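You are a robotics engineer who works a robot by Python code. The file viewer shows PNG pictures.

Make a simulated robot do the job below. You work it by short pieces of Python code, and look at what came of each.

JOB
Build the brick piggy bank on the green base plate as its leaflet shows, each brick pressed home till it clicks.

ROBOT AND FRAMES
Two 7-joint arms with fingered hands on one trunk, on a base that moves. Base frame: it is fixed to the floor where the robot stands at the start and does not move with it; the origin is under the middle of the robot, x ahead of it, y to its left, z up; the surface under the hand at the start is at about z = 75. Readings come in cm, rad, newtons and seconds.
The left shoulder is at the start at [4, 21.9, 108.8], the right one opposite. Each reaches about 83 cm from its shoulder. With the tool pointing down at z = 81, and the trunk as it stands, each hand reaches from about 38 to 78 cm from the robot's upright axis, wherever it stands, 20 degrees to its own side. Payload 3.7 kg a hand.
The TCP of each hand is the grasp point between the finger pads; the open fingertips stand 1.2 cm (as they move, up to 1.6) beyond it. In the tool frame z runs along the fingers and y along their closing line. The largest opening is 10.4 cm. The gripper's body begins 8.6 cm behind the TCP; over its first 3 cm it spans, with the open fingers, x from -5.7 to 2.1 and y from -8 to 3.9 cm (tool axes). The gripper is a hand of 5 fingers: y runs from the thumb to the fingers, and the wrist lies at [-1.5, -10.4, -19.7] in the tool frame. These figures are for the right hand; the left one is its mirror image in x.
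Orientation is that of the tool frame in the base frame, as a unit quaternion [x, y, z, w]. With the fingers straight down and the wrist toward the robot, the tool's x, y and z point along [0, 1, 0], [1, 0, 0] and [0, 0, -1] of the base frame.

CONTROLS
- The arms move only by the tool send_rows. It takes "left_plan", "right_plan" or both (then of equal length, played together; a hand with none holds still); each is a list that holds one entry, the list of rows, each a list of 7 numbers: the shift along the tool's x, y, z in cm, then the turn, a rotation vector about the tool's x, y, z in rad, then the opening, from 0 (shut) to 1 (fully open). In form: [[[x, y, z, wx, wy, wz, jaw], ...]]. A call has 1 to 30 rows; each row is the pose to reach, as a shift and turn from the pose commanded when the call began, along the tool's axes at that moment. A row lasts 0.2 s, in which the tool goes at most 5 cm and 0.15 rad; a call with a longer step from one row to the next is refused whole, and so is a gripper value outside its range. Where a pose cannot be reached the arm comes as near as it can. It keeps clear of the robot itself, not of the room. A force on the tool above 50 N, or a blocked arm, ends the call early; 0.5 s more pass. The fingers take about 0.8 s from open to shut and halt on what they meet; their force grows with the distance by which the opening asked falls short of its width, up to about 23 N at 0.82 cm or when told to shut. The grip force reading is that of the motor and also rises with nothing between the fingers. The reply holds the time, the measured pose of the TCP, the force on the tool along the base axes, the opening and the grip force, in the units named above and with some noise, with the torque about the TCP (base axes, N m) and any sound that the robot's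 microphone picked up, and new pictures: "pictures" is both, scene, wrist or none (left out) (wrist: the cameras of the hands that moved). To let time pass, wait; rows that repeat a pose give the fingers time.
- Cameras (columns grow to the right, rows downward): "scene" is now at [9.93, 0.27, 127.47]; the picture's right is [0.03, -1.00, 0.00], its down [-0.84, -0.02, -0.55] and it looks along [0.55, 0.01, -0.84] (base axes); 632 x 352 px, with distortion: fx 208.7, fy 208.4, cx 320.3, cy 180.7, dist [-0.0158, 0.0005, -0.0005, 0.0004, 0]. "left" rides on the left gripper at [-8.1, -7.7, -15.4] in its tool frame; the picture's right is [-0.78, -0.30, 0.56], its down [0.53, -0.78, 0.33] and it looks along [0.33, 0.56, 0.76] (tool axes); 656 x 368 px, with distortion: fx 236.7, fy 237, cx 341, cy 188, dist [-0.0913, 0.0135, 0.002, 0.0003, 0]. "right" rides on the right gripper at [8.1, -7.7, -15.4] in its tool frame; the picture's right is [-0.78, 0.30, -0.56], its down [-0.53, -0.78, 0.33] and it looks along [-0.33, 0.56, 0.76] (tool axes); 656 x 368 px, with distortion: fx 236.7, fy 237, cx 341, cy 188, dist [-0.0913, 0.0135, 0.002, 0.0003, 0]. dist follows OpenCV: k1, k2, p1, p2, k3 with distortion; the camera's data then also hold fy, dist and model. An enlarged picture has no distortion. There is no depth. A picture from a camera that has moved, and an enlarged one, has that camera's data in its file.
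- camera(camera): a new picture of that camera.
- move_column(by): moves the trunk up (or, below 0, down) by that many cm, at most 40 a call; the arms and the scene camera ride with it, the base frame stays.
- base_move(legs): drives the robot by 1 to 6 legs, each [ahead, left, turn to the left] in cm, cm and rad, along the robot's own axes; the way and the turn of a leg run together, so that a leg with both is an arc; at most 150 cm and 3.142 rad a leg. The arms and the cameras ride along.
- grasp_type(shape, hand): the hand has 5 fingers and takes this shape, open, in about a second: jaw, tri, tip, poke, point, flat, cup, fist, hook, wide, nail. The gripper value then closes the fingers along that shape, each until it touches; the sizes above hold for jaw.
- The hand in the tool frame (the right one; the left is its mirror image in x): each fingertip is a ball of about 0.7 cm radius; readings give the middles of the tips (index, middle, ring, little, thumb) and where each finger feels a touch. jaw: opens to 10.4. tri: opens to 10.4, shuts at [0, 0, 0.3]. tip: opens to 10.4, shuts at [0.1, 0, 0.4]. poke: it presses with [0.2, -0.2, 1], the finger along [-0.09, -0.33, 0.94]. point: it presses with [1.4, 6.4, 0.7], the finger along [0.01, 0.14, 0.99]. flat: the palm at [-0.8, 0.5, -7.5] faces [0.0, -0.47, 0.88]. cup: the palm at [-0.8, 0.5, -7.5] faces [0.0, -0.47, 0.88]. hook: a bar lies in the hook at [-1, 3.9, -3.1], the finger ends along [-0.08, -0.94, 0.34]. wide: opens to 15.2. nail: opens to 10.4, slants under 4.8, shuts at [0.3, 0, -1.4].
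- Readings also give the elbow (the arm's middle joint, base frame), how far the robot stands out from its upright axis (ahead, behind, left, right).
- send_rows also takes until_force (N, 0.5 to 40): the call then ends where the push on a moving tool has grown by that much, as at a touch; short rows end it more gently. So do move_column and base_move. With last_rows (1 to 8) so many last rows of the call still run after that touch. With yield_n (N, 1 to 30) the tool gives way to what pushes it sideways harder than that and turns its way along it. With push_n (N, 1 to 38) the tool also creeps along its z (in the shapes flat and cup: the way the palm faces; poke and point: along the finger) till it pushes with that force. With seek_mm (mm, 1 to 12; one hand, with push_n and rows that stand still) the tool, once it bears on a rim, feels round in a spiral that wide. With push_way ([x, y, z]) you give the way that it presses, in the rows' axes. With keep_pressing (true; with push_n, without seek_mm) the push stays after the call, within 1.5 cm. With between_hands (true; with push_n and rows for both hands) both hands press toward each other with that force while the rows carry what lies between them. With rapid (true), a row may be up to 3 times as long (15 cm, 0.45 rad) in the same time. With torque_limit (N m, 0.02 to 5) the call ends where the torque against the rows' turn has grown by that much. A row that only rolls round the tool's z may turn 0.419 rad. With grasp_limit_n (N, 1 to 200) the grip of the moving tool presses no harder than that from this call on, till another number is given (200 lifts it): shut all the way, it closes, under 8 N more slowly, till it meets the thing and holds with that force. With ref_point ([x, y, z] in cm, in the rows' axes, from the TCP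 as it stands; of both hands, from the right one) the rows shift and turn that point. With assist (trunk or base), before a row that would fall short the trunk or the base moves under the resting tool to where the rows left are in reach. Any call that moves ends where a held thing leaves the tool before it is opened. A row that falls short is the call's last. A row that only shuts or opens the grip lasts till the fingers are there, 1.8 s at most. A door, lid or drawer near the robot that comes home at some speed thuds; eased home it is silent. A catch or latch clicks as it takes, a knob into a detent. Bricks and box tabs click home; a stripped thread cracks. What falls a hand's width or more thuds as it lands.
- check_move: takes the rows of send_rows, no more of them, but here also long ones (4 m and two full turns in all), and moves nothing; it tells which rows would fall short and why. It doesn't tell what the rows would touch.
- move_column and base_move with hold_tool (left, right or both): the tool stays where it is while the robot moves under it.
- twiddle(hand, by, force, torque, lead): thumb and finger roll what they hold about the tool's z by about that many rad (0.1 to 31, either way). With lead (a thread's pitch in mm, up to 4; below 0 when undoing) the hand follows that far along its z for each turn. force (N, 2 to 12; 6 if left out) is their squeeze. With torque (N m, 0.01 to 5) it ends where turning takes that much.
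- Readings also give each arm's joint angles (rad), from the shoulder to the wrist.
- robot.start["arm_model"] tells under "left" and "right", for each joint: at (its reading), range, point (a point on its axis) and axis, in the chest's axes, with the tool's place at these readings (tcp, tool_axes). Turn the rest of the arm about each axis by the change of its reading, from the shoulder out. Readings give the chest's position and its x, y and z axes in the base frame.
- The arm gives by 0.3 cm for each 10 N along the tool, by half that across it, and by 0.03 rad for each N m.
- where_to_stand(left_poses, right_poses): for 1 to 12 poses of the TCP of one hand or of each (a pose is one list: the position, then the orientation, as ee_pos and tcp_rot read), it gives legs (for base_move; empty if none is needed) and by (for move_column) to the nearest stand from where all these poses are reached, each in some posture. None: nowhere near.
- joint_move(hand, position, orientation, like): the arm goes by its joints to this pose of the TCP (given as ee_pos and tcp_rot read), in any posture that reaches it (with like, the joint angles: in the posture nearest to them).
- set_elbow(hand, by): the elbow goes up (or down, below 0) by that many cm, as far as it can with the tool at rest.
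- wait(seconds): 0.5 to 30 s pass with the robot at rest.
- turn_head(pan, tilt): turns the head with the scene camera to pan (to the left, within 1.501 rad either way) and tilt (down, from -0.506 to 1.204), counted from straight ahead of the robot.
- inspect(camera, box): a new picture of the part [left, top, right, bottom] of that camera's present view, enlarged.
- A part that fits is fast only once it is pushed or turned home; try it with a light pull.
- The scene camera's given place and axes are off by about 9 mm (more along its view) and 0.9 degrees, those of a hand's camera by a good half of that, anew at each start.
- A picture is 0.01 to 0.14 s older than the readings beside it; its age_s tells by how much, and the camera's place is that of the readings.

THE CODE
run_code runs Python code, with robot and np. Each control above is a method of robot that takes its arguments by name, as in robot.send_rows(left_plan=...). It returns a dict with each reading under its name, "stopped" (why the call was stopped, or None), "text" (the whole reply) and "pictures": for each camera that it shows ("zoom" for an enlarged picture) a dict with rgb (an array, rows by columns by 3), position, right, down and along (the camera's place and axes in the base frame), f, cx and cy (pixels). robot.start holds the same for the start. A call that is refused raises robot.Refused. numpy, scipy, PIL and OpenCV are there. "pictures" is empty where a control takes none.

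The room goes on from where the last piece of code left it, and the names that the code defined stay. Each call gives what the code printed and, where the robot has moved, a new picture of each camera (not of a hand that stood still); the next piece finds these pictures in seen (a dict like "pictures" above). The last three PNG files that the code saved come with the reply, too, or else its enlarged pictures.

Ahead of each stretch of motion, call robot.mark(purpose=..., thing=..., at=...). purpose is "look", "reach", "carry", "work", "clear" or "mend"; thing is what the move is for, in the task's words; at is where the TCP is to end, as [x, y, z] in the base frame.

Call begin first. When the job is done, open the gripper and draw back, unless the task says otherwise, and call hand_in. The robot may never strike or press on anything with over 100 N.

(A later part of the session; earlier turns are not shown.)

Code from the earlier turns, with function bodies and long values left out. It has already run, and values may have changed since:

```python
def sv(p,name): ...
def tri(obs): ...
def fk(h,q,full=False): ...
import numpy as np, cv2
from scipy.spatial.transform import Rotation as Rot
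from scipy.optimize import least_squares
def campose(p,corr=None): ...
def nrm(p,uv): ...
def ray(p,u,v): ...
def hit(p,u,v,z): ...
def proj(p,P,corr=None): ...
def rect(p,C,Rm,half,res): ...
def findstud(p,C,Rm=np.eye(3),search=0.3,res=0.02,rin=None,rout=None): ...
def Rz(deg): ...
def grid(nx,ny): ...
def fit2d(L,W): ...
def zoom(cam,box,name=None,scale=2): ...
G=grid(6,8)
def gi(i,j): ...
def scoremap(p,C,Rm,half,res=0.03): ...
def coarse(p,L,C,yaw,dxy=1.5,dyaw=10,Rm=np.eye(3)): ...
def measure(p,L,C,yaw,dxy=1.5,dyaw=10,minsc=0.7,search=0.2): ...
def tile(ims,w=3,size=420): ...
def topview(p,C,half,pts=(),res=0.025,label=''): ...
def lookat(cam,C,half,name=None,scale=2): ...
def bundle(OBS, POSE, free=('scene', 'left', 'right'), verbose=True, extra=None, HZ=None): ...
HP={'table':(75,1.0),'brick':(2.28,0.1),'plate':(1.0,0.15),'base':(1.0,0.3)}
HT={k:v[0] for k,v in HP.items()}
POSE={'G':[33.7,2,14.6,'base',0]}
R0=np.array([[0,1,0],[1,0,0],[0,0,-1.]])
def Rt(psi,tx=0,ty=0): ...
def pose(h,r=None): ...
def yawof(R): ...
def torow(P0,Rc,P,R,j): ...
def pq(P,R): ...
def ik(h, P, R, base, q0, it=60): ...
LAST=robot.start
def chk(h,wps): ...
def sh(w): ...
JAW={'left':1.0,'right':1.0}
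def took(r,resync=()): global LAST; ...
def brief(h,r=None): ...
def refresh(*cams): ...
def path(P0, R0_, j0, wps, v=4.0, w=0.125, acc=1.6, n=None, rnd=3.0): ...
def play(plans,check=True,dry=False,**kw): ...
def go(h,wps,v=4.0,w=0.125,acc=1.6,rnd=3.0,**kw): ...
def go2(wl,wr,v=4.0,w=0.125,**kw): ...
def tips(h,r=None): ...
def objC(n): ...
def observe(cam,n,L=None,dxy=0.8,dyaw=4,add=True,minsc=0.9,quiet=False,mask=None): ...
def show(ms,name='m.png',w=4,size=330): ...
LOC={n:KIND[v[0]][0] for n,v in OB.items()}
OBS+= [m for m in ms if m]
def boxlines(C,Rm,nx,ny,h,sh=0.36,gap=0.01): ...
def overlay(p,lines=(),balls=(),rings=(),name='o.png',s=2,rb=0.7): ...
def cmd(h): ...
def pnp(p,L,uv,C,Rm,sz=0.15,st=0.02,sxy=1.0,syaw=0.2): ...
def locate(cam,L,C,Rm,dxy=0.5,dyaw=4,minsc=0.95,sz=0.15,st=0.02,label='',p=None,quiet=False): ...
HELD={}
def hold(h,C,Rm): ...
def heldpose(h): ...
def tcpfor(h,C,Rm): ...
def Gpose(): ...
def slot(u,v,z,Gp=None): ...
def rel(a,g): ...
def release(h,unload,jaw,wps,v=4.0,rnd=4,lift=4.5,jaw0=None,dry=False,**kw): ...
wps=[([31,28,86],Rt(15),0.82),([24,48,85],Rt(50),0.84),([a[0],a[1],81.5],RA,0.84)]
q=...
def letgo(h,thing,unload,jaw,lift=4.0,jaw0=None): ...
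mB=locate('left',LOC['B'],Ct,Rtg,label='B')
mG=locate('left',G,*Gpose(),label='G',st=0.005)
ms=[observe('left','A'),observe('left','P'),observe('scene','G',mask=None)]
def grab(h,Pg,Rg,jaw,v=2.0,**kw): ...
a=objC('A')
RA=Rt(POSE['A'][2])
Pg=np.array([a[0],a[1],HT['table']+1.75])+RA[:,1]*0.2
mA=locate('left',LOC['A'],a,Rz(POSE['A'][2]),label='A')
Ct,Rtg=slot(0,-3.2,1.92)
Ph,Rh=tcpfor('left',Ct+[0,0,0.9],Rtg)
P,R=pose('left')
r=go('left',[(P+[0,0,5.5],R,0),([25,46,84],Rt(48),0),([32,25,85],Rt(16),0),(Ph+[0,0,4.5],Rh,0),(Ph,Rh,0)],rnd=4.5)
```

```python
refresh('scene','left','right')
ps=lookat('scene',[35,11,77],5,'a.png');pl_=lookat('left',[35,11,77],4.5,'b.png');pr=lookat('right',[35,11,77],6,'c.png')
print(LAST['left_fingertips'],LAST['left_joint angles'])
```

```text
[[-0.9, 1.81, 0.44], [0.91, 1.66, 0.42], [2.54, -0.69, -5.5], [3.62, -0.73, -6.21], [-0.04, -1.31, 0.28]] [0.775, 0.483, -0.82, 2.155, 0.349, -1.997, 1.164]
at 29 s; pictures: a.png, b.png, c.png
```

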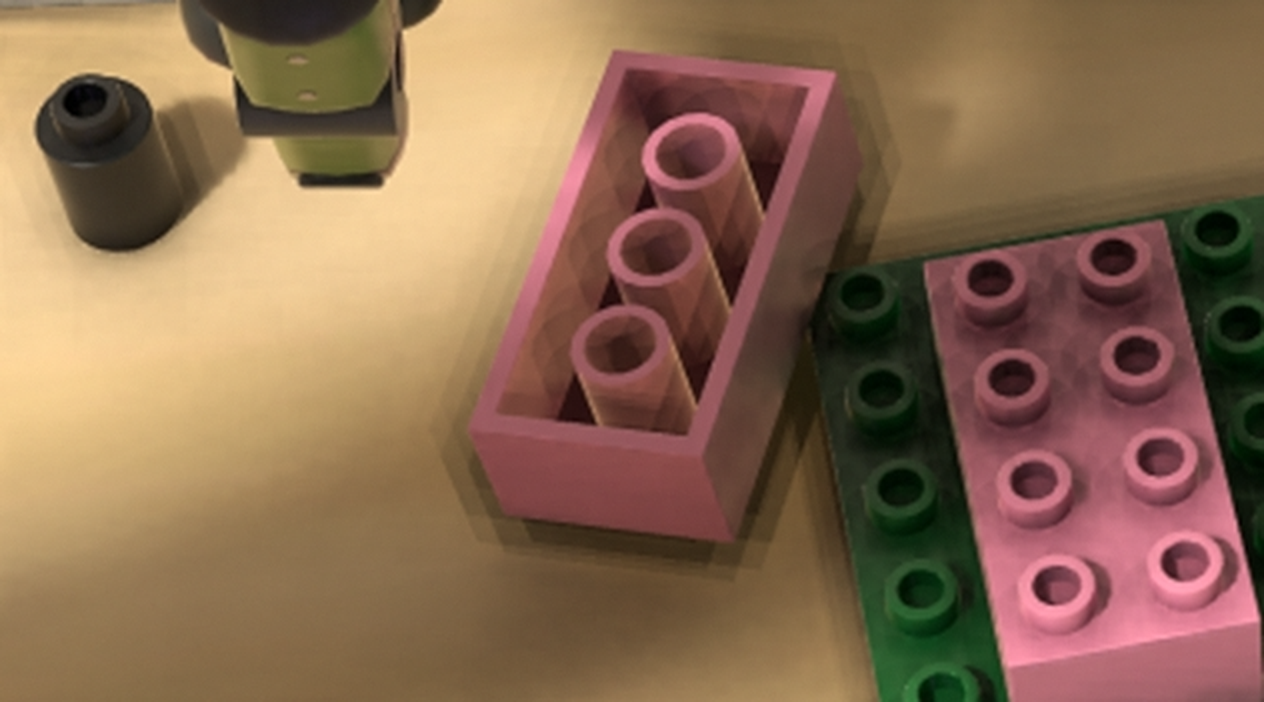

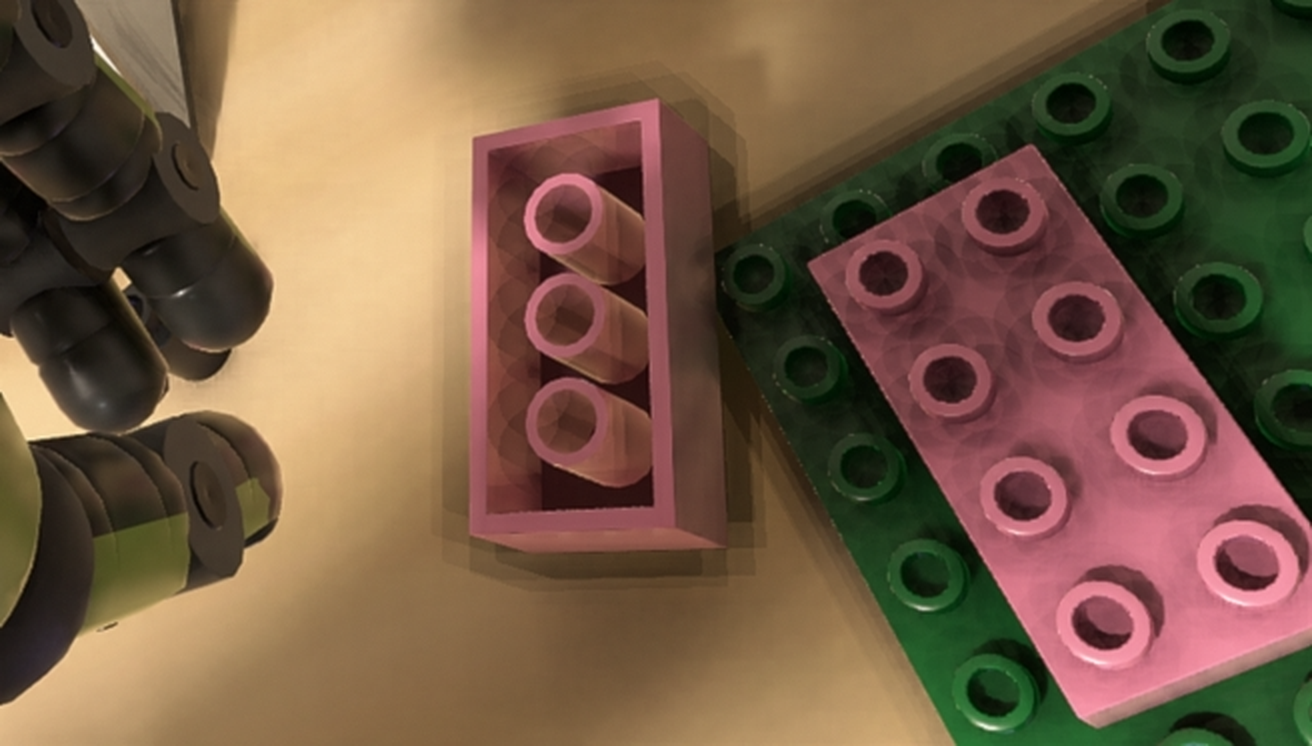

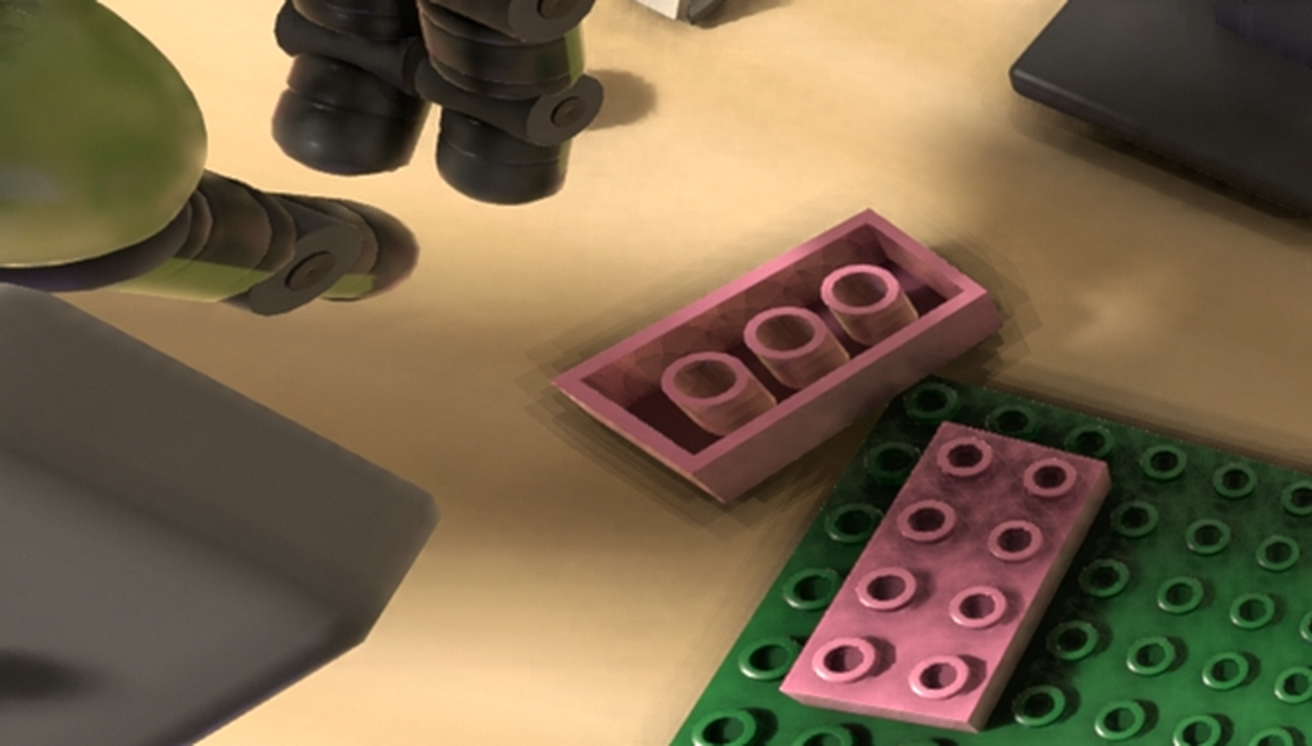

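```python
def px(*a): return (np.array(a,float)-.5)/2
Lc=np.array([[3.19,1.59,0],[3.19,-1.59,0],[-3.19,-1.59,0],[-3.19,1.59,0]])
zt=HT['table']+2.28
for p,uv in((ps,px((614,50),(836,72),(703,455),(470,430))),(pl_,px((472,137),(659,98),(676,528),(470,535))),(pr,px((870,208),(991,292),(692,474),(551,384)))):
    W=np.array([hit(p,*q,zt) for q in uv]);print(fit2d(Lc,W))
def frame(z,y):
    z=np.array(z,float);z/=np.linalg.norm(z);y=np.array(y,float);y-=z*(y@z);y/=np.linalg.norm(y);return np.stack([np.cross(y,z),y,z],1)
def chkp(h,wps):
    pl=path(*pose(h),1,[(a,b,1) for a,b in wps],v=12,w=0.4,acc=0.1)
    r=robot.check_move(**{h+'_plan':[[torow(*pose(h),*x) for x in pl]]});return r['text'].split('\n')[0][:230]+' /%d'%len(pl)
Hc=np.array([33,0,95.])
for tau in(-90,-45,0,45,90,135):
    y=np.array([np.cos(np.radians(tau)),0,np.sin(np.radians(tau))])
    print(tau,'L',chkp('left',[(Hc,frame([0,-1,0],y))]));print(tau,'R',chkp('right',[(Hc,frame([0,1,0],y))]))
```

```text
(array([35.81, 10.92]), np.float64(-9.454795225927807), np.float64(0.9842294662019851), array([0.17, 0.08, 0.17, 0.08]))
(array([35.8 , 11.03]), np.float64(-10.055028681644407), np.float64(0.9959094264604852), array([0.09, 0.08, 0.08, 0.05]))
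(array([35.54, 10.98]), np.float64(-10.123884308470746), np.float64(0.9886617838791987), array([0.09, 0.07, 0.13, 0.1 ]))
-90 L every row is in reach /5
-90 R every row is in reach /6
-45 L every row is in reach /5
-45 R every row is in reach /5
0 L every row is in reach /5
0 R every row is in reach /5
45 L every row is in reach /5
45 R every row is in reach /5
90 L every row is in reach /6
90 R every row is in reach /6
135 L every row is in reach /8
135 R every row is in reach /7
at 29 s; pictures: scene, left
```

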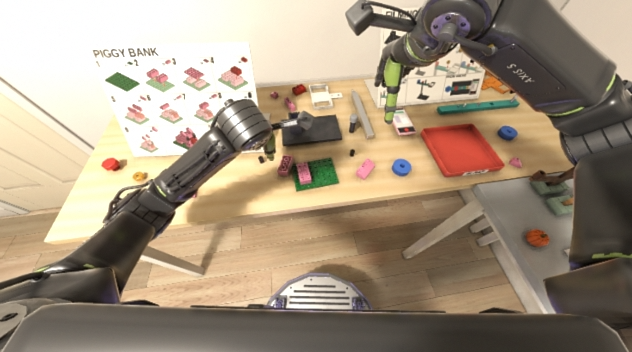

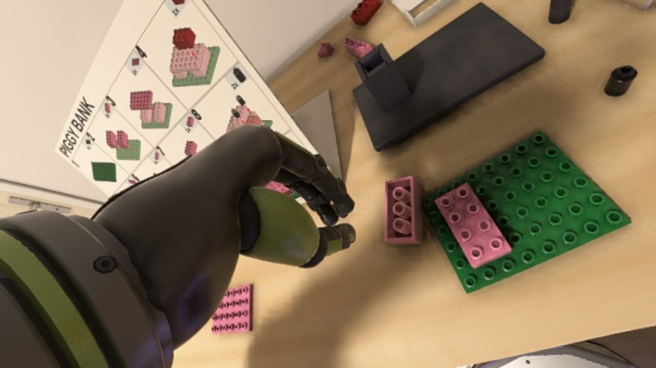

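```python
T=slot(0,-3.2,1.5)[0];print(T)
def Y(t): return np.array([np.cos(np.radians(t)),0,np.sin(np.radians(t))])
for t in (45,90):
    print('R',t,chkp('right',[(Hc,frame([0,1,0],Y(t))),(T+[0,-2,7],Rt(104.4)),(T,Rt(104.4))]))
print('R -75',chkp('right',[(Hc,frame([0,1,0],Y(-45))),(T+[0,-2,7],Rt(-75.6)),(T,Rt(-75.6))]))
for t in (45,90):
    print('L',t,chkp('left',[(Hc,frame([0,-1,0],Y(t))),(T+[0,2,7],Rt(-75.6)),(T,Rt(-75.6))]))
print('R pick',chkp('right',[([35.7,10,86],Rt(-10)),([35.7,11,77],Rt(-10)),([35.7,8,87],Rt(-10)),(Hc,frame([0,1,0],Y(0)))]))
print(robot.where_to_stand(right_poses=[pq(T,Rt(104.4))])['text'])
for h,seq in(('right',[(Hc,frame([0,1,0],Y(90))),(T+[0,-2,7],Rt(104.4)),(T,Rt(104.4))]),('right',[([35.7,10,86],Rt(-10)),([35.7,11,77],Rt(-10)),([35.7,8,87],Rt(-10)),(Hc,frame([0,1,0],Y(0)))]),('left',[(Hc,frame([0,-1,0],Y(90))),(T+[0,2,7],Rt(-75.6)),(T,Rt(-75.6))])):
    q=np.array(LAST[h+'_joint angles']);print(h)
    for i,(P,R,j) in enumerate(path(*pose(h),0,[(a,b,0) for a,b in seq])):
        q,e,pts=ik(h,P,R,(-11.9,0.1,0.2,108.6),q)
        if i%3==2: print(P,q,round(e,3),pts[3],pts[5])
```

```text
[34.28 -0.98 77.91]
R 45 right hand would fall short: row 9, 10 (row 9: joint 3, 5 at its end (1 is at the shoulder); short by 1.2 cm and 0.209 rad; another posture of the arm reaches the last pose; with assist the robot looks for a place from which the r /10
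R 90 right hand would fall short: row 9, 10 (row 9: joint 3, 5 at its end (1 is at the shoulder); short by 0.6 cm and 0.087 rad; another posture of the arm reaches the last pose; with assist the robot looks for a place from which the r /10
R -75 right hand would fall short: row 10 (row 10: the arm would meet the other arm; short by 3.4 cm and 0.0 rad; the last pose is in reach with the trunk moved by -10.0 cm; with assist the robot looks for a place from which the rows ar /10
L 45 every row is in reach /10
L 90 every row is in reach /11
R pick right hand would fall short: row 2, 3, 4 (row 2: the arm would meet the other arm; short by 0.6 cm and 0.0 rad; another posture of the arm reaches the last pose; with assist the robot looks for a place from which the rows are in r /8
legs: []
by: 0.0
right
[ 35.12 -10.98  99.65] [ 1.36  0.78 -1.01  2.18 -2.16  1.54 -2.01] 0.0 [ 15.5  -42.9  104.77] [ 22.41 -17.13 117.  ]
[34.68 -8.73 98.7 ] [ 1.11  0.95 -0.94  2.29 -2.31  1.05 -2.09] 0.0 [ 10.42 -46.57 100.9 ] [ 20.74 -21.05 111.1 ]
[34.25 -6.48 97.74] [ 0.85  1.03 -0.92  2.25 -2.45  0.47 -2.19] 0.0 [  6.3  -48.13  97.92] [ 21.5  -23.77 103.98]
[33.82 -4.23 96.79] [ 0.82  1.   -1.09  2.06 -2.49 -0.14 -2.33] 0.0 [  6.31 -47.58  96.67] [ 24.54 -24.58  96.49]
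[33.38 -1.97 95.84] [ 0.87  0.84 -1.26  1.76 -2.65 -0.69 -2.3 ] 0.0 [  9.65 -44.22  94.57] [ 29.37 -23.06  89.55]
[33.05 -0.12 94.69] [ 0.91  0.64 -1.32  1.43 -2.79 -1.11 -2.26] 0.0 [ 13.38 -39.15  92.72] [ 34.66 -20.35  85.29]
[33.34 -0.79 92.32] [ 1.24  0.73 -1.66  1.48 -2.84 -0.99 -2.18] 0.0 [ 15.64 -41.44 100.43] [ 36.27 -22.92  90.8 ]
[33.64 -1.49 89.94] [ 1.65  0.67 -2.09  1.52 -2.84 -0.89 -2.11] 0.0 [ 17.97 -40.15 109.66] [ 37.47 -22.49  96.63]
[33.95 -2.2  87.55] [ 1.95  0.46 -2.43  1.53 -2.84 -0.81 -2.02] 0.0 [ 19.52 -34.77 117.93] [ 38.18 -19.15 101.53]
[34.25 -2.85 85.04] [ 2.03  0.31 -2.55  1.57 -2.84 -0.67 -1.97] 0.189 [ 20.15 -30.23 120.81] [ 37.12 -15.11 102.24]
[34.28 -0.98 77.91] [ 1.88  0.23 -2.55  1.52 -2.84 -0.54 -2.04] 0.181 [ 22.16 -27.97 116.59] [ 36.41 -12.82  95.87]
right
[35.51 -5.52 95.84] [ 1.45  0.45 -1.2   1.97 -2.22  1.84 -1.79] 0.0 [ 21.3  -33.84 105.82] [ 25.02  -6.41 115.58]
[35.64  4.62 89.41] [ 1.38  0.14 -1.35  1.74 -2.39  1.83 -1.6 ] 0.0 [ 23.2  -24.13 103.06] [ 25.09   4.52 109.14]
[35.7  10.62 80.42] [ 1.25 -0.05 -1.5   1.5  -2.54  1.7  -1.5 ] 0.0 [ 22.05 -18.21  98.98] [ 25.15  10.95 100.15]
[35.7   8.55 85.15] [ 1.32  0.01 -1.43  1.6  -2.47  1.78 -1.53] 0.0 [ 22.84 -20.19 101.15] [ 25.15   8.83 104.87]
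[35.16  6.4  88.6 ] [ 1.25  0.25 -1.28  1.89 -2.47  1.62 -1.45] 0.0 [ 21.8  -27.84  99.38] [ 24.16   0.37 107.13]
[34.52  4.49 90.51] [ 1.07  0.5  -1.14  2.08 -2.51  1.29 -1.38] 0.0 [ 17.67 -35.33  95.64] [ 23.28  -8.14 105.15]
[33.88  2.59 92.41] [ 0.84  0.69 -1.    2.16 -2.53  0.85 -1.33] 0.0 [ 11.84 -40.65  92.43] [ 22.75 -14.79 101.03]
[33.23  0.69 94.31] [ 0.61  0.78 -0.89  2.12 -2.54  0.37 -1.28] 0.0 [  6.65 -42.91  89.89] [ 22.55 -18.92  95.61]
left
[33.24 12.31 85.44] [ 0.69  0.57 -0.78  2.26  0.35 -1.77  1.14] 0.0 [10.5  37.86 88.45] [ 20.2   14.58 103.47]
[33.2  10.04 87.2 ] [ 0.52  0.72 -0.7   2.35  0.33 -1.28  1.08] 0.0 [ 5.46 41.91 88.02] [ 17.67  18.53 100.88]
[33.15  7.78 88.97] [ 0.37  0.83 -0.65  2.31  0.33 -0.7   1.01] 0.0 [ 1.26 44.6  88.45] [17.74 21.86 96.97]
[33.11  5.51 90.73] [ 0.38  0.88 -0.74  2.14  0.39 -0.12  0.9 ] 0.0 [ 0.96 45.61 89.5 ] [20.37 23.8  92.5 ]
[33.06  3.24 92.49] [ 0.57  0.85 -0.97  1.89  0.35  0.43  0.91] 0.0 [ 4.72 44.67 90.54] [25.19 23.76 88.34]
[33.02  0.97 94.25] [ 0.71  0.67 -1.08  1.57  0.23  0.91  0.97] 0.0 [ 9.48 40.29 89.62] [31.54 21.43 85.33]
[33.17  0.14 93.64] [ 0.84  0.67 -1.17  1.52  0.12  0.93  1.07] 0.0 [11.7  40.31 91.98] [33.91 21.64 87.54]
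[33.48  0.38 91.25] [ 1.08  0.8  -1.38  1.67 -0.07  0.65  1.31] 0.0 [12.76 43.32 97.9 ] [33.08 22.65 93.32]
[33.78  0.62 88.87] [ 1.48  0.79 -1.78  1.76 -0.31  0.43  1.7 ] 0.0 [ 15.41  43.14 106.28] [32.67 20.6  98.86]
[34.08  0.86 86.48] [ 1.91  0.55 -2.23  1.77 -0.44  0.31  2.09] 0.0 [ 18.41  37.34 116.9 ] [ 32.78  15.82 103.06]
[34.28 -0.07 81.11] [ 1.99  0.26 -2.45  1.69 -0.45  0.25  2.28] 0.0 [ 20.72  28.86 119.98] [ 33.14  10.42 100.83]
at 29 s; pictures: scene
```

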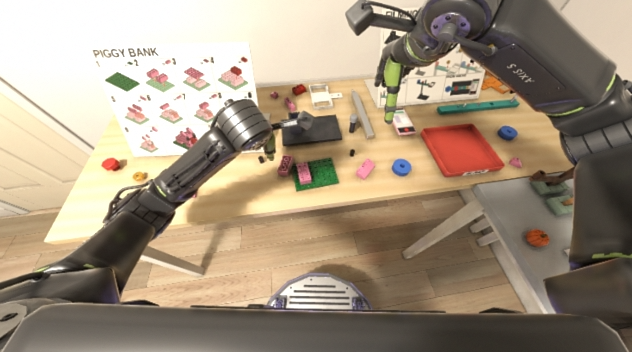

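```python
def retire(n):
    k=n+'_%d'%sum(1 for q in POSE if q.startswith(n+'_'))
    used=False
    for o in OBS:
        if o['obj']==n:o['obj']=k;used=True
    if used:POSE[k]=list(POSE[n])
retire('G');POSE['G'][2]=13.9
ms=[observe(c,'G') for c in('scene','left','right')]
Ai=np.array([35.75,10.95]);Rg=Rt(-10)
robot.mark(purpose='mend',thing='upturned pink 2x4 brick',at=[35.9,10.9,76.95])
r=took(robot.grasp_type(shape='tri',hand='right'))
RLh=frame([0,-1,0],Y(55));RRh=frame([0,1,0],Y(-35));Hc=np.array([33,2,95.])
JAW['left']=0.17
wl=[([30,33,94],RLh,0.55)]
wr=[([35.5,-4,94],Rt(-4),0.92),([Ai[0]+.2,Ai[1],82],Rg,0.82)]
pl=path(*pose('left'),JAW['left'],wl,w=0.14,acc=1.3);n=len(pl)+3
prr=path(*pose('right'),1,wr,n=n-3);prr=[(*pose('right'),1)]*3+prr
print(n);r=play({'left':pl,'right':prr})
refresh('scene','left','right');print(r['left_elbow'],r['right_elbow'])
ms=[observe('right','G'),observe('right','k1'),observe('right','k2'),observe('right','S'),observe('left','G')];show(ms,w=5,size=260)
bundle(OBS,POSE)
p=lookat('right',[35.7,11,77],4.5);overlay(p,boxlines(np.r_[Ai,HT['table']+2.28],Rz(-10),4,2,1.92,0),tips('right')[[0,1,4]],name='a.png')
```

```text
scene G 38 at [33.53  2.03] d [ 0.04 -0.1 ] yaw 13.9 (-0.0) scale 1.001 err 0.004 sc 1.34
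left G 40 at [33.57  2.09] d [ 0.08 -0.03] yaw 13.8 (-0.1) scale 1.004 err 0.019 sc 1.32
right G 40 at [33.32  2.12] d [-0.17  0.  ] yaw 13.9 (-0.0) scale 0.999 err 0.010 sc 1.32
18
t 35.2 left [29.96 33.14 93.95] yaw 0.2 z-axis [-0.   -1.    0.01] F [-0.4, 0.5, -0.3] T [0.0, 0.02, 0.01] w 5.59 grip 0.0 stop None {"left joints allow a turn about the tool's z of": [0.698, -3.142], "right joints allow a turn about the tool's z of": [0.873, -1.222]}
t 35.2 right [35.65 11.04 81.91] yaw -9.7 z-axis [-0. -0. -1.] F [-0.3, 0.2, -0.3] T [0.01, 0.01, 0.0] w 8.63 grip 0.1 stop None {"left joints allow a turn about the tool's z of": [0.698, -3.142], "right joints allow a turn about the tool's z of": [0.873, -1.222]}
[-1.19, 39.95, 83.09] [23.16, -18.4, 102.71]
right G 16 at [33.44  2.01] d [-0.05 -0.12] yaw 13.9 (-0.0) scale 1.002 err 0.011 sc 1.24
right k1 1 at [38.04 18.78] d [-0.02  0.01] yaw 0.0 (0.0) scale 1.000 err 0.000 sc 1.27
right k2 not found
right S not found
left G 18 at [33.62  1.87] d [ 0.13 -0.25] yaw 13.8 (-0.1) scale 0.983 err 0.075 sc 1.18
scene [ 0.54 -0.4  -0.51] [-0.64  0.51  0.37] sd [0.07 0.1  0.08] [0.03 0.05 0.06]
left [-0.14  0.27  0.1 ] [-0.21  0.46  0.27] sd [0.08 0.08 0.07] [0.07 0.07 0.07]
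right [ 0.46 -0.01 -0.24] [0.53 0.05 0.37] sd [0.08 0.1  0.08] [0.08 0.08 0.08]
{'table': (np.float64(75.69), np.float64(0.12)), 'brick': (np.float64(2.29), np.float64(0.08)), 'plate': (np.float64(1.0), np.float64(0.08)), 'base': (np.float64(1.0), np.float64(0.08))}
A 21.41 54.15 66.2 (0.08); B 29.47 23.21 -22.8 (0.07); G 33.62 1.75 13.8 (0.08); G_0 33.50 1.74 14.4 (0.08); G_1 33.60 1.84 14.3 (0.09); P 27.87 40.17 3.7 (0.08); R 74.31 9.32 36.8 (0.09); S 35.70 -13.08 -36.8 (0.09); b1 65.08 12.21 -59.0 (0.08); e1 70.66 18.42 0.0 (0.09); e2 39.02 -60.98 -0.0 (0.14); k1 38.19 18.49 0.0 (0.08); k2 41.47 -10.04 0.0 (0.09)
rms 0.27 worst [(0.6, 'k2', 'right0'), (0.7, 'k2', 'scene0'), (1.0, 'G', 'left14')]
shot max 0.216 0.0031
at 35 s; pictures: scene, right, left, m.png, a.png
```

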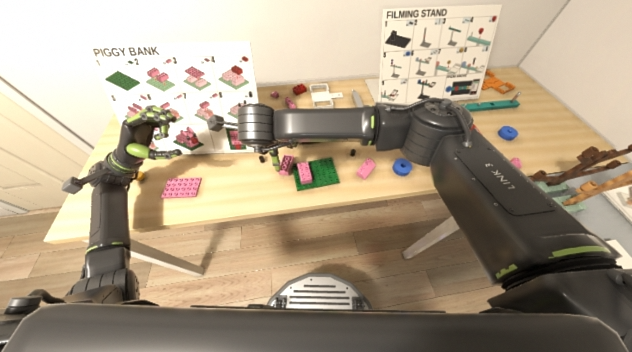

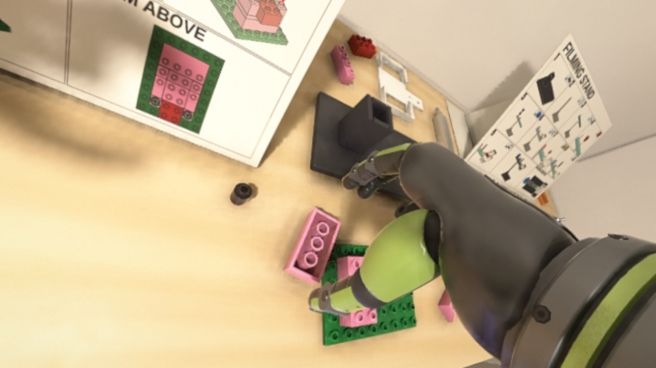

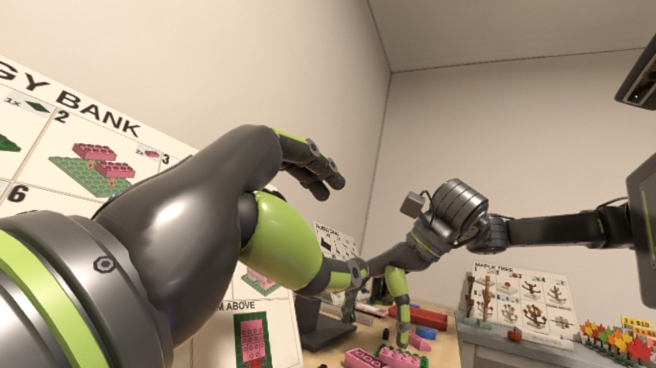

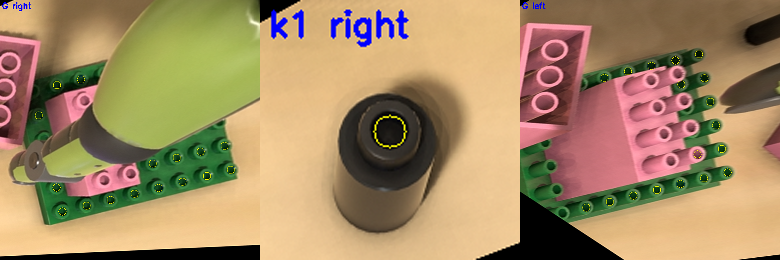

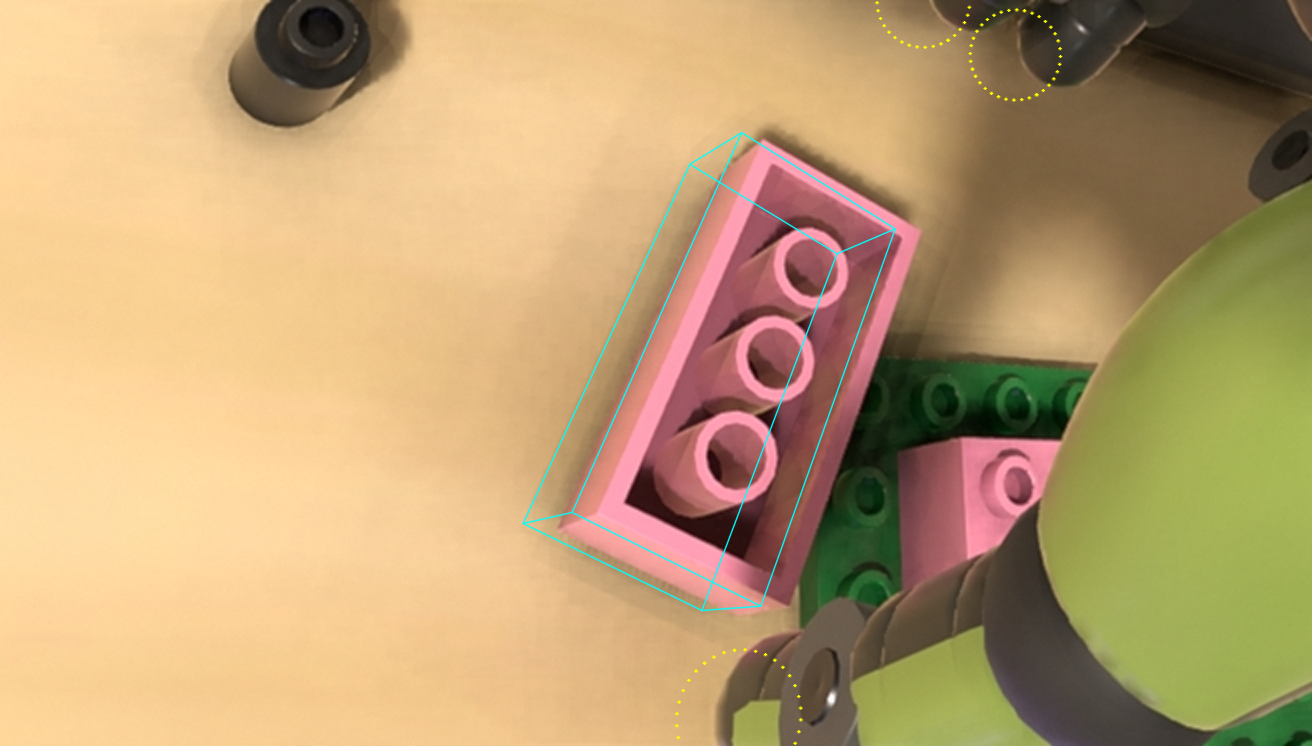

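```python
bad=ms[-1];OBS[:]=[o for o in OBS if o is not bad]
bundle(OBS,POSE)
p=lookat('right',[35.7,11,78],6);overlay(p,boxlines(np.r_[Ai,HT['table']+2.28],Rz(-10),4,2,1.92,0),tips('right')[[0,1,4]],name='a.png')
C,R=Gpose();Cb,_=slot(0,3.2,1.92)
overlay(bad['p'],boxlines(C,R,6,8,0.64)+boxlines(Cb,R,4,2,1.92),rings=np.r_[G@R.T+C,LOC['B']@R.T+Cb],name='b.png')
p=lookat('left',[35.7,11,81],7);overlay(p,(),tips('right')[[0,1,4]],name='c.png')
```

```text
scene [ 0.28 -0.17 -0.34] [-0.64  0.47  0.29] sd [0.07 0.13 0.18] [0.03 0.05 0.07]
left [-0.18  0.62  0.37] [-0.25  0.45  0.2 ] sd [0.13 0.09 0.17] [0.08 0.07 0.09]
right [ 0.06  0.01 -0.19] [0.56 0.02 0.31] sd [0.13 0.11 0.17] [0.08 0.08 0.09]
{'table': (np.float64(75.42), np.float64(0.22)), 'brick': (np.float64(2.28), np.float64(0.08)), 'plate': (np.float64(1.0), np.float64(0.08)), 'base': (np.float64(1.01), np.float64(0.08))}
A 21.22 54.42 66.2 (0.07); B 29.33 23.49 -22.7 (0.07); G 33.50 2.06 13.9 (0.07); G_0 33.39 2.03 14.5 (0.07); G_1 33.49 2.15 14.4 (0.08); P 27.70 40.45 3.8 (0.06); R 74.18 9.68 36.9 (0.11); S 35.61 -12.78 -36.7 (0.09); b1 64.95 12.55 -58.9 (0.10); e1 70.52 18.77 0.0 (0.11); e2 39.00 -60.68 -0.0 (0.15); k1 38.06 18.79 0.0 (0.07); k2 41.37 -9.73 0.0 (0.08)
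rms 0.23 worst [(0.5, 'e1', 'left0'), (0.6, 'k2', 'right0'), (0.7, 'k2', 'scene0')]
shot max 0.069 0.0023
at 35 s; pictures: a.png, b.png, c.png
```

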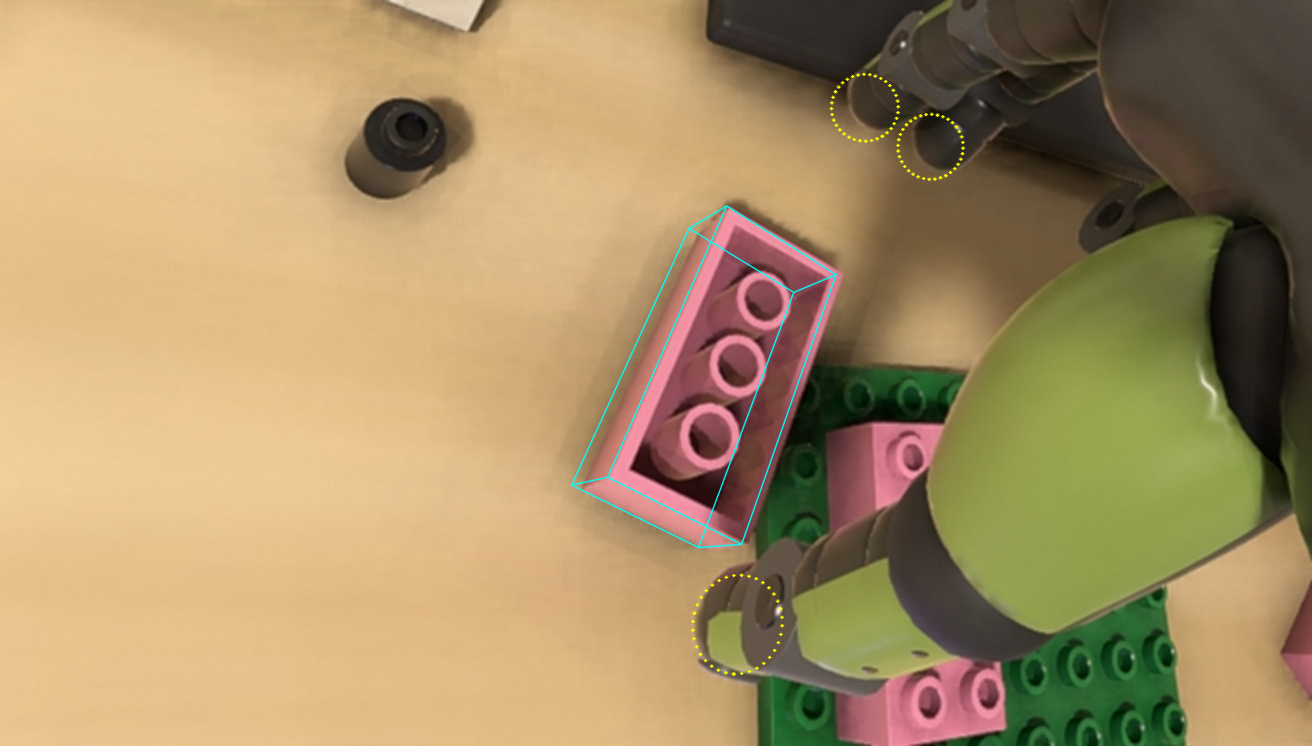

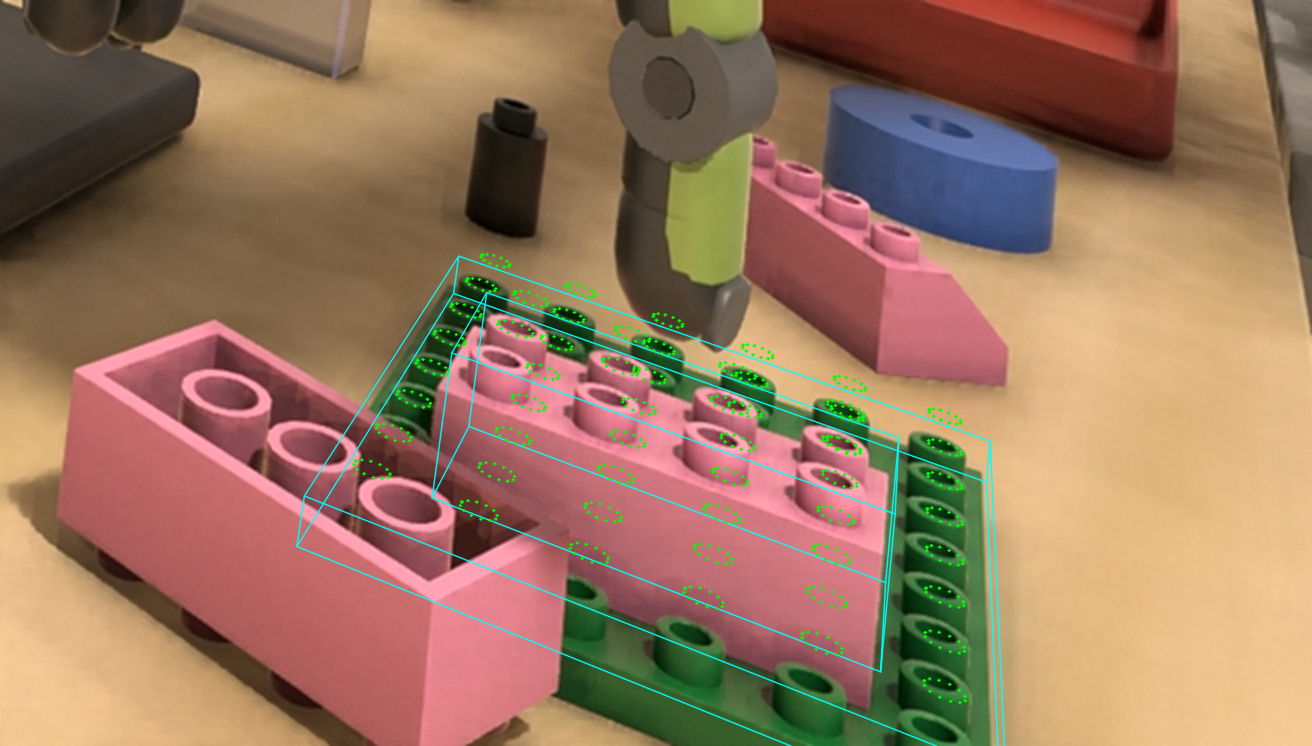

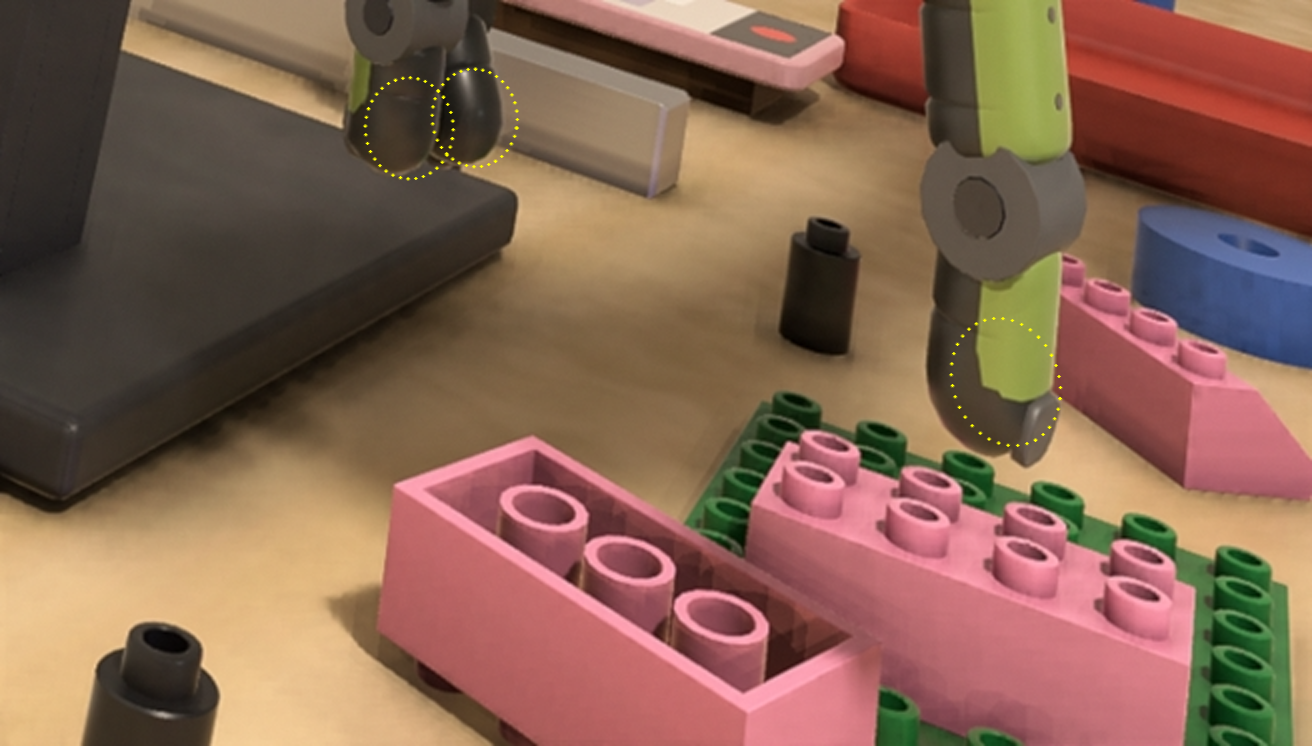

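```python
C,R=Gpose();C=C-[0,0,0.45]
LB=LOC['B']+[0,3.2,1.92]
Lg=np.array([l for l in G if abs(l[0]+4)<.01 and l[1]<4.5 or (abs(l[1]+5.6)<.01 and l[0]>-3)])
m1=locate('left',LB,C,R,p=bad['p'],sz=1,st=0.003,dxy=0.7,dyaw=1,label='B',minsc=0.8)
m2=locate('left',Lg,m1['C'],m1['R'],p=bad['p'],sz=1,st=0.003,dxy=0,label='G',minsc=0.8)
show([m1,m2],size=500)
OBS.append(dict(p=bad['p'],obj='G',L=np.r_[m1['L'],m2['L']],uv=np.r_[m1['uv'],m2['uv']],shot=bad['shot']))
HP.update(brick=(2.28,0.01),plate=(1.0,0.03),base=(1.0,0.01))
bundle(OBS,POSE)
C,R=Gpose();Cb,_=slot(0,3.2,1.92)
overlay(bad['p'],boxlines(C,R,6,8,0.64)+boxlines(Cb,R,4,2,1.92),rings=np.r_[Lg@R.T+C,LOC['B']@R.T+Cb],name='b.png')
pr=lookat('right',[35.7,11,78],6);overlay(pr,(),tips('right')[[0,1,4]],name='a.png')
```

```text
B not found
Traceback (most recent call last):
  File "code30", line 5, in <module>
    m2=locate('left',Lg,m1['C'],m1['R'],p=bad['p'],sz=1,st=0.003,dxy=0,label='G',minsc=0.8)
                        ~~^^^^^
TypeError: 'NoneType' object is not subscriptable
at 35 s; pictures: none, as the robot has not moved
```

```python
C,R=Gpose()
Lm=np.array([[u,v,1.92] for v in(2.4,4.0) for u in(2.4,.8,-.8,-2.4)]+[[-4,-5.6,0],[4,-5.6,0],[-.8,5.6,0],[-2.4,5.6,0]])
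uv=px((517,327),(618,364),(722,403),(835,443),(502,360),(605,398),(715,437),(830,479),(937,444),(483,283),(688,632),(810,679))
C2,R2,e,sd=pnp(bad['p'],Lm,uv,C,R,sz=1,st=0.003,sxy=0.3);print(C2-C,e)
m1=locate('left',np.r_[LB,Lg,Lm[-2:]],C2,R2,p=bad['p'],sz=1,st=0.003,dxy=0,label='B',minsc=0.8)
OBS.append(dict(p=bad['p'],obj='G',L=m1['L'],uv=m1['uv'],shot=bad['shot']))
HP.update(brick=(2.28,0.01),plate=(1.0,0.03),base=(1.0,0.01))
bundle(OBS,POSE)
C,R=Gpose();Cb,_=slot(0,3.2,1.92)
overlay(bad['p'],boxlines(C,R,6,8,0.64)+boxlines(Cb,R,4,2,1.92),rings=np.r_[Lg@R.T+C,LOC['B']@R.T+Cb],name='b.png')
pr=lookat('right',[35.7,11,78],6);overlay(pr,(),tips('right')[[0,1,4]],name='a.png')
```

```text
[ 0.01  0.4  -0.34] [0.01 0.02 0.05 0.03 0.03 0.02 0.01 0.01 0.01 0.02 0.03 0.04]
B left 22 C [33.47  2.53 76.11] yaw 13.88 up [-0.0005, 0.0003] err 0.003 sd [0.01 0.03 0.01] [0.02 0.03 0.02]
scene [ 0.25  0.02 -0.03] [-0.64  0.47  0.28] sd [0.06 0.08 0.05] [0.03 0.04 0.06]
left [0.   0.75 0.66] [-0.25  0.44  0.19] sd [0.07 0.06 0.05] [0.06 0.07 0.07]
right [-0.17  0.11  0.07] [0.57 0.02 0.31] sd [0.06 0.09 0.06] [0.08 0.08 0.08]
{'table': (np.float64(75.06), np.float64(0.06)), 'brick': (np.float64(2.28), np.float64(0.01)), 'plate': (np.float64(0.99), np.float64(0.01)), 'base': (np.float64(1.0), np.float64(0.01))}
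A 21.22 54.45 66.3 (0.06); B 29.33 23.53 -22.7 (0.06); G 33.50 2.10 13.9 (0.07); G_0 33.39 2.07 14.5 (0.07); G_1 33.49 2.19 14.4 (0.08); P 27.70 40.49 3.8 (0.06); R 74.19 9.73 36.9 (0.08); S 35.62 -12.74 -36.7 (0.08); b1 64.95 12.59 -58.9 (0.07); e1 70.53 18.81 0.0 (0.08); e2 39.02 -60.64 -0.0 (0.12); k1 38.06 18.83 0.0 (0.06); k2 41.38 -9.69 0.0 (0.08)
rms 0.23 worst [(0.5, 'e1', 'left0'), (0.6, 'k2', 'right0'), (0.7, 'k2', 'scene0')]
shot max 0.075 0.0023
at 35 s; pictures: b.png, a.png
```

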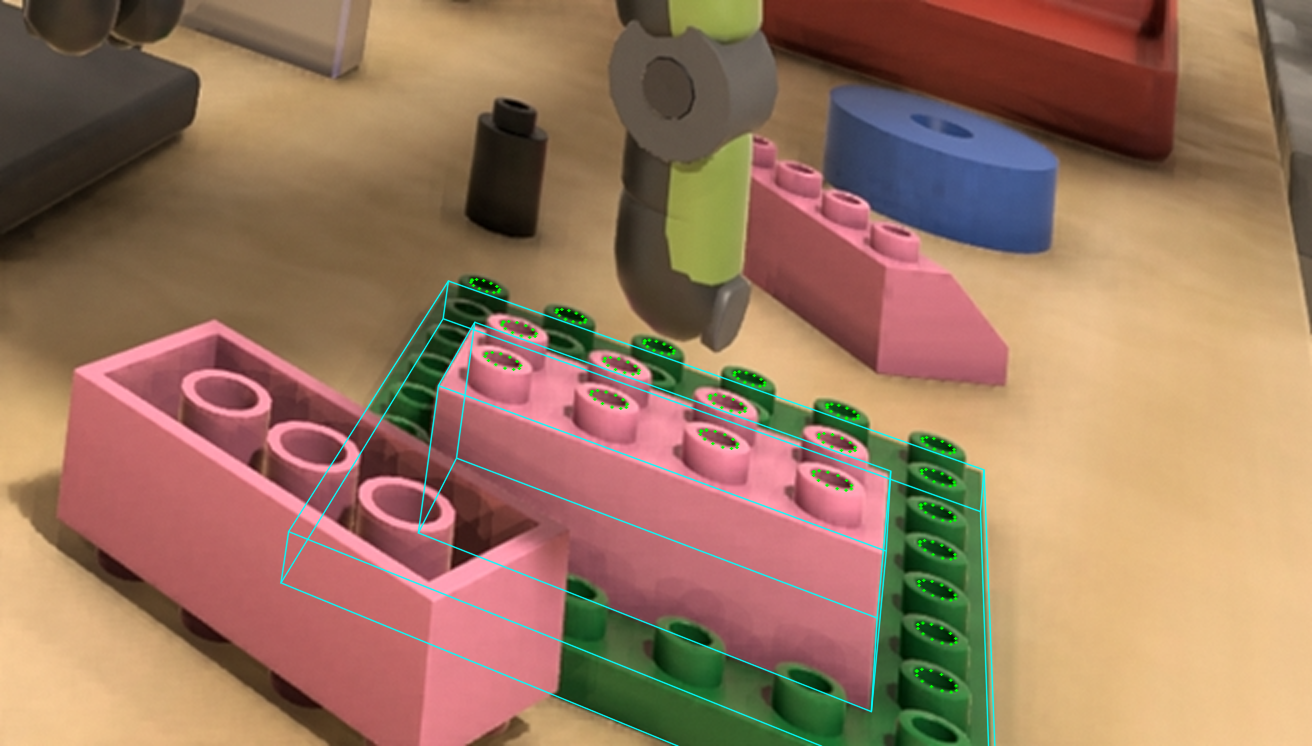

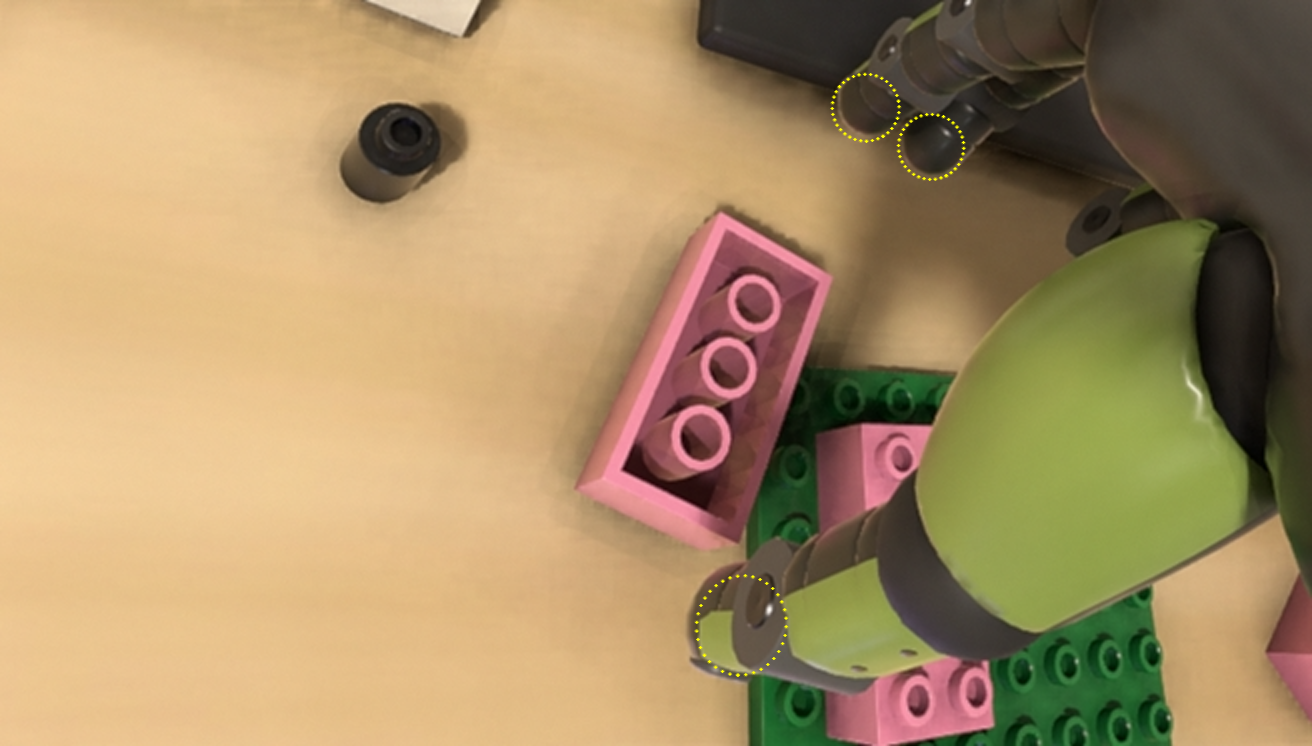

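```python
def fitmulti(obs,C,Rm,sz=1,st=0.3):
    def f(x):
        R_=Rot.from_rotvec(x[3:]).as_matrix()@Rm
        return np.concatenate([(proj(p,L@R_.T+C+x[:3])-uv).ravel() for p,L,uv in obs]+[x[2:5]/[sz,st,st]])
    s=least_squares(f,np.zeros(6));return C+s.x[:3],Rot.from_rotvec(s.x[3:]).as_matrix()@Rm,np.abs(s.fun).max()
L1=np.r_[Lc,[[-3.19,1.59,-1.92]]];L2=np.r_[Lc,[[3.19,1.59,-1.92],[-3.19,-1.59,-1.92]]]
Cu,Ru,e=fitmulti([(pr,L1,px((721,212),(832,277),(737,543),(603,479),(577,488))),(bad['p'],L2,px((76,371),(215,321),(569,528),(432,602),(59,517),(556,693)))],np.r_[Ai,77.34],Rz(-10))
print(Cu,Rot.from_matrix(Ru).as_euler('xyz',degrees=True),e)
Rg=Ru@R0
Pg=Cu+Ru@np.array([0.15,0,-(1.0-0.38)]);print(Pg)
print('tip bottoms over table',(Pg+np.array([[.85,3.9,.38],[-.85,3.9,.38],[0,-3.9,.38]])@Rg.T)[:,2]-0.7-HT['table'])
r=grab('right',Pg,Rg,0.78,grasp_limit_n=12)
refresh('right');hold('right',Cu,Ru);print(HELD['right'][0],r['right_fingertips'])
p=lookat('right',[35.7,11,77],4.5);overlay(p,boxlines(Cu,Ru,4,2,1.92,0),tips('right')[[0,1,4]],name='a.png')
```

```text
[35.79 10.88 77.4 ] [ -5.29   0.02 -10.63] 1.6455280541001756
[35.93 10.79 76.78]
tip bottoms over table [0.56 0.71 0.64]
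t 37.8 right [36.03 10.66 76.88] yaw -11.0 z-axis [-0.01 -0.09 -1.  ] F [-0.8, 0.6, -0.6] T [0.01, 0.04, 0.02] w 6.17 grip 11.7 stop None {'right_touch': [[0.91, 2.92, 0.37], [-0.92, 3.0, 0.35], None, None, [-0.07, -3.43, 0.33]], "right joints allow a turn about the tool's z of": [0.698, -1.222]}
[ 0.12 -0.28 -0.53] [[0.89, 3.47, 0.42], [-0.91, 3.58, 0.43], [-2.49, -0.75, -5.46], [-3.76, -0.96, -6.17], [-0.05, -4.13, 0.31]]
at 38 s; pictures: scene, right, a.png
```

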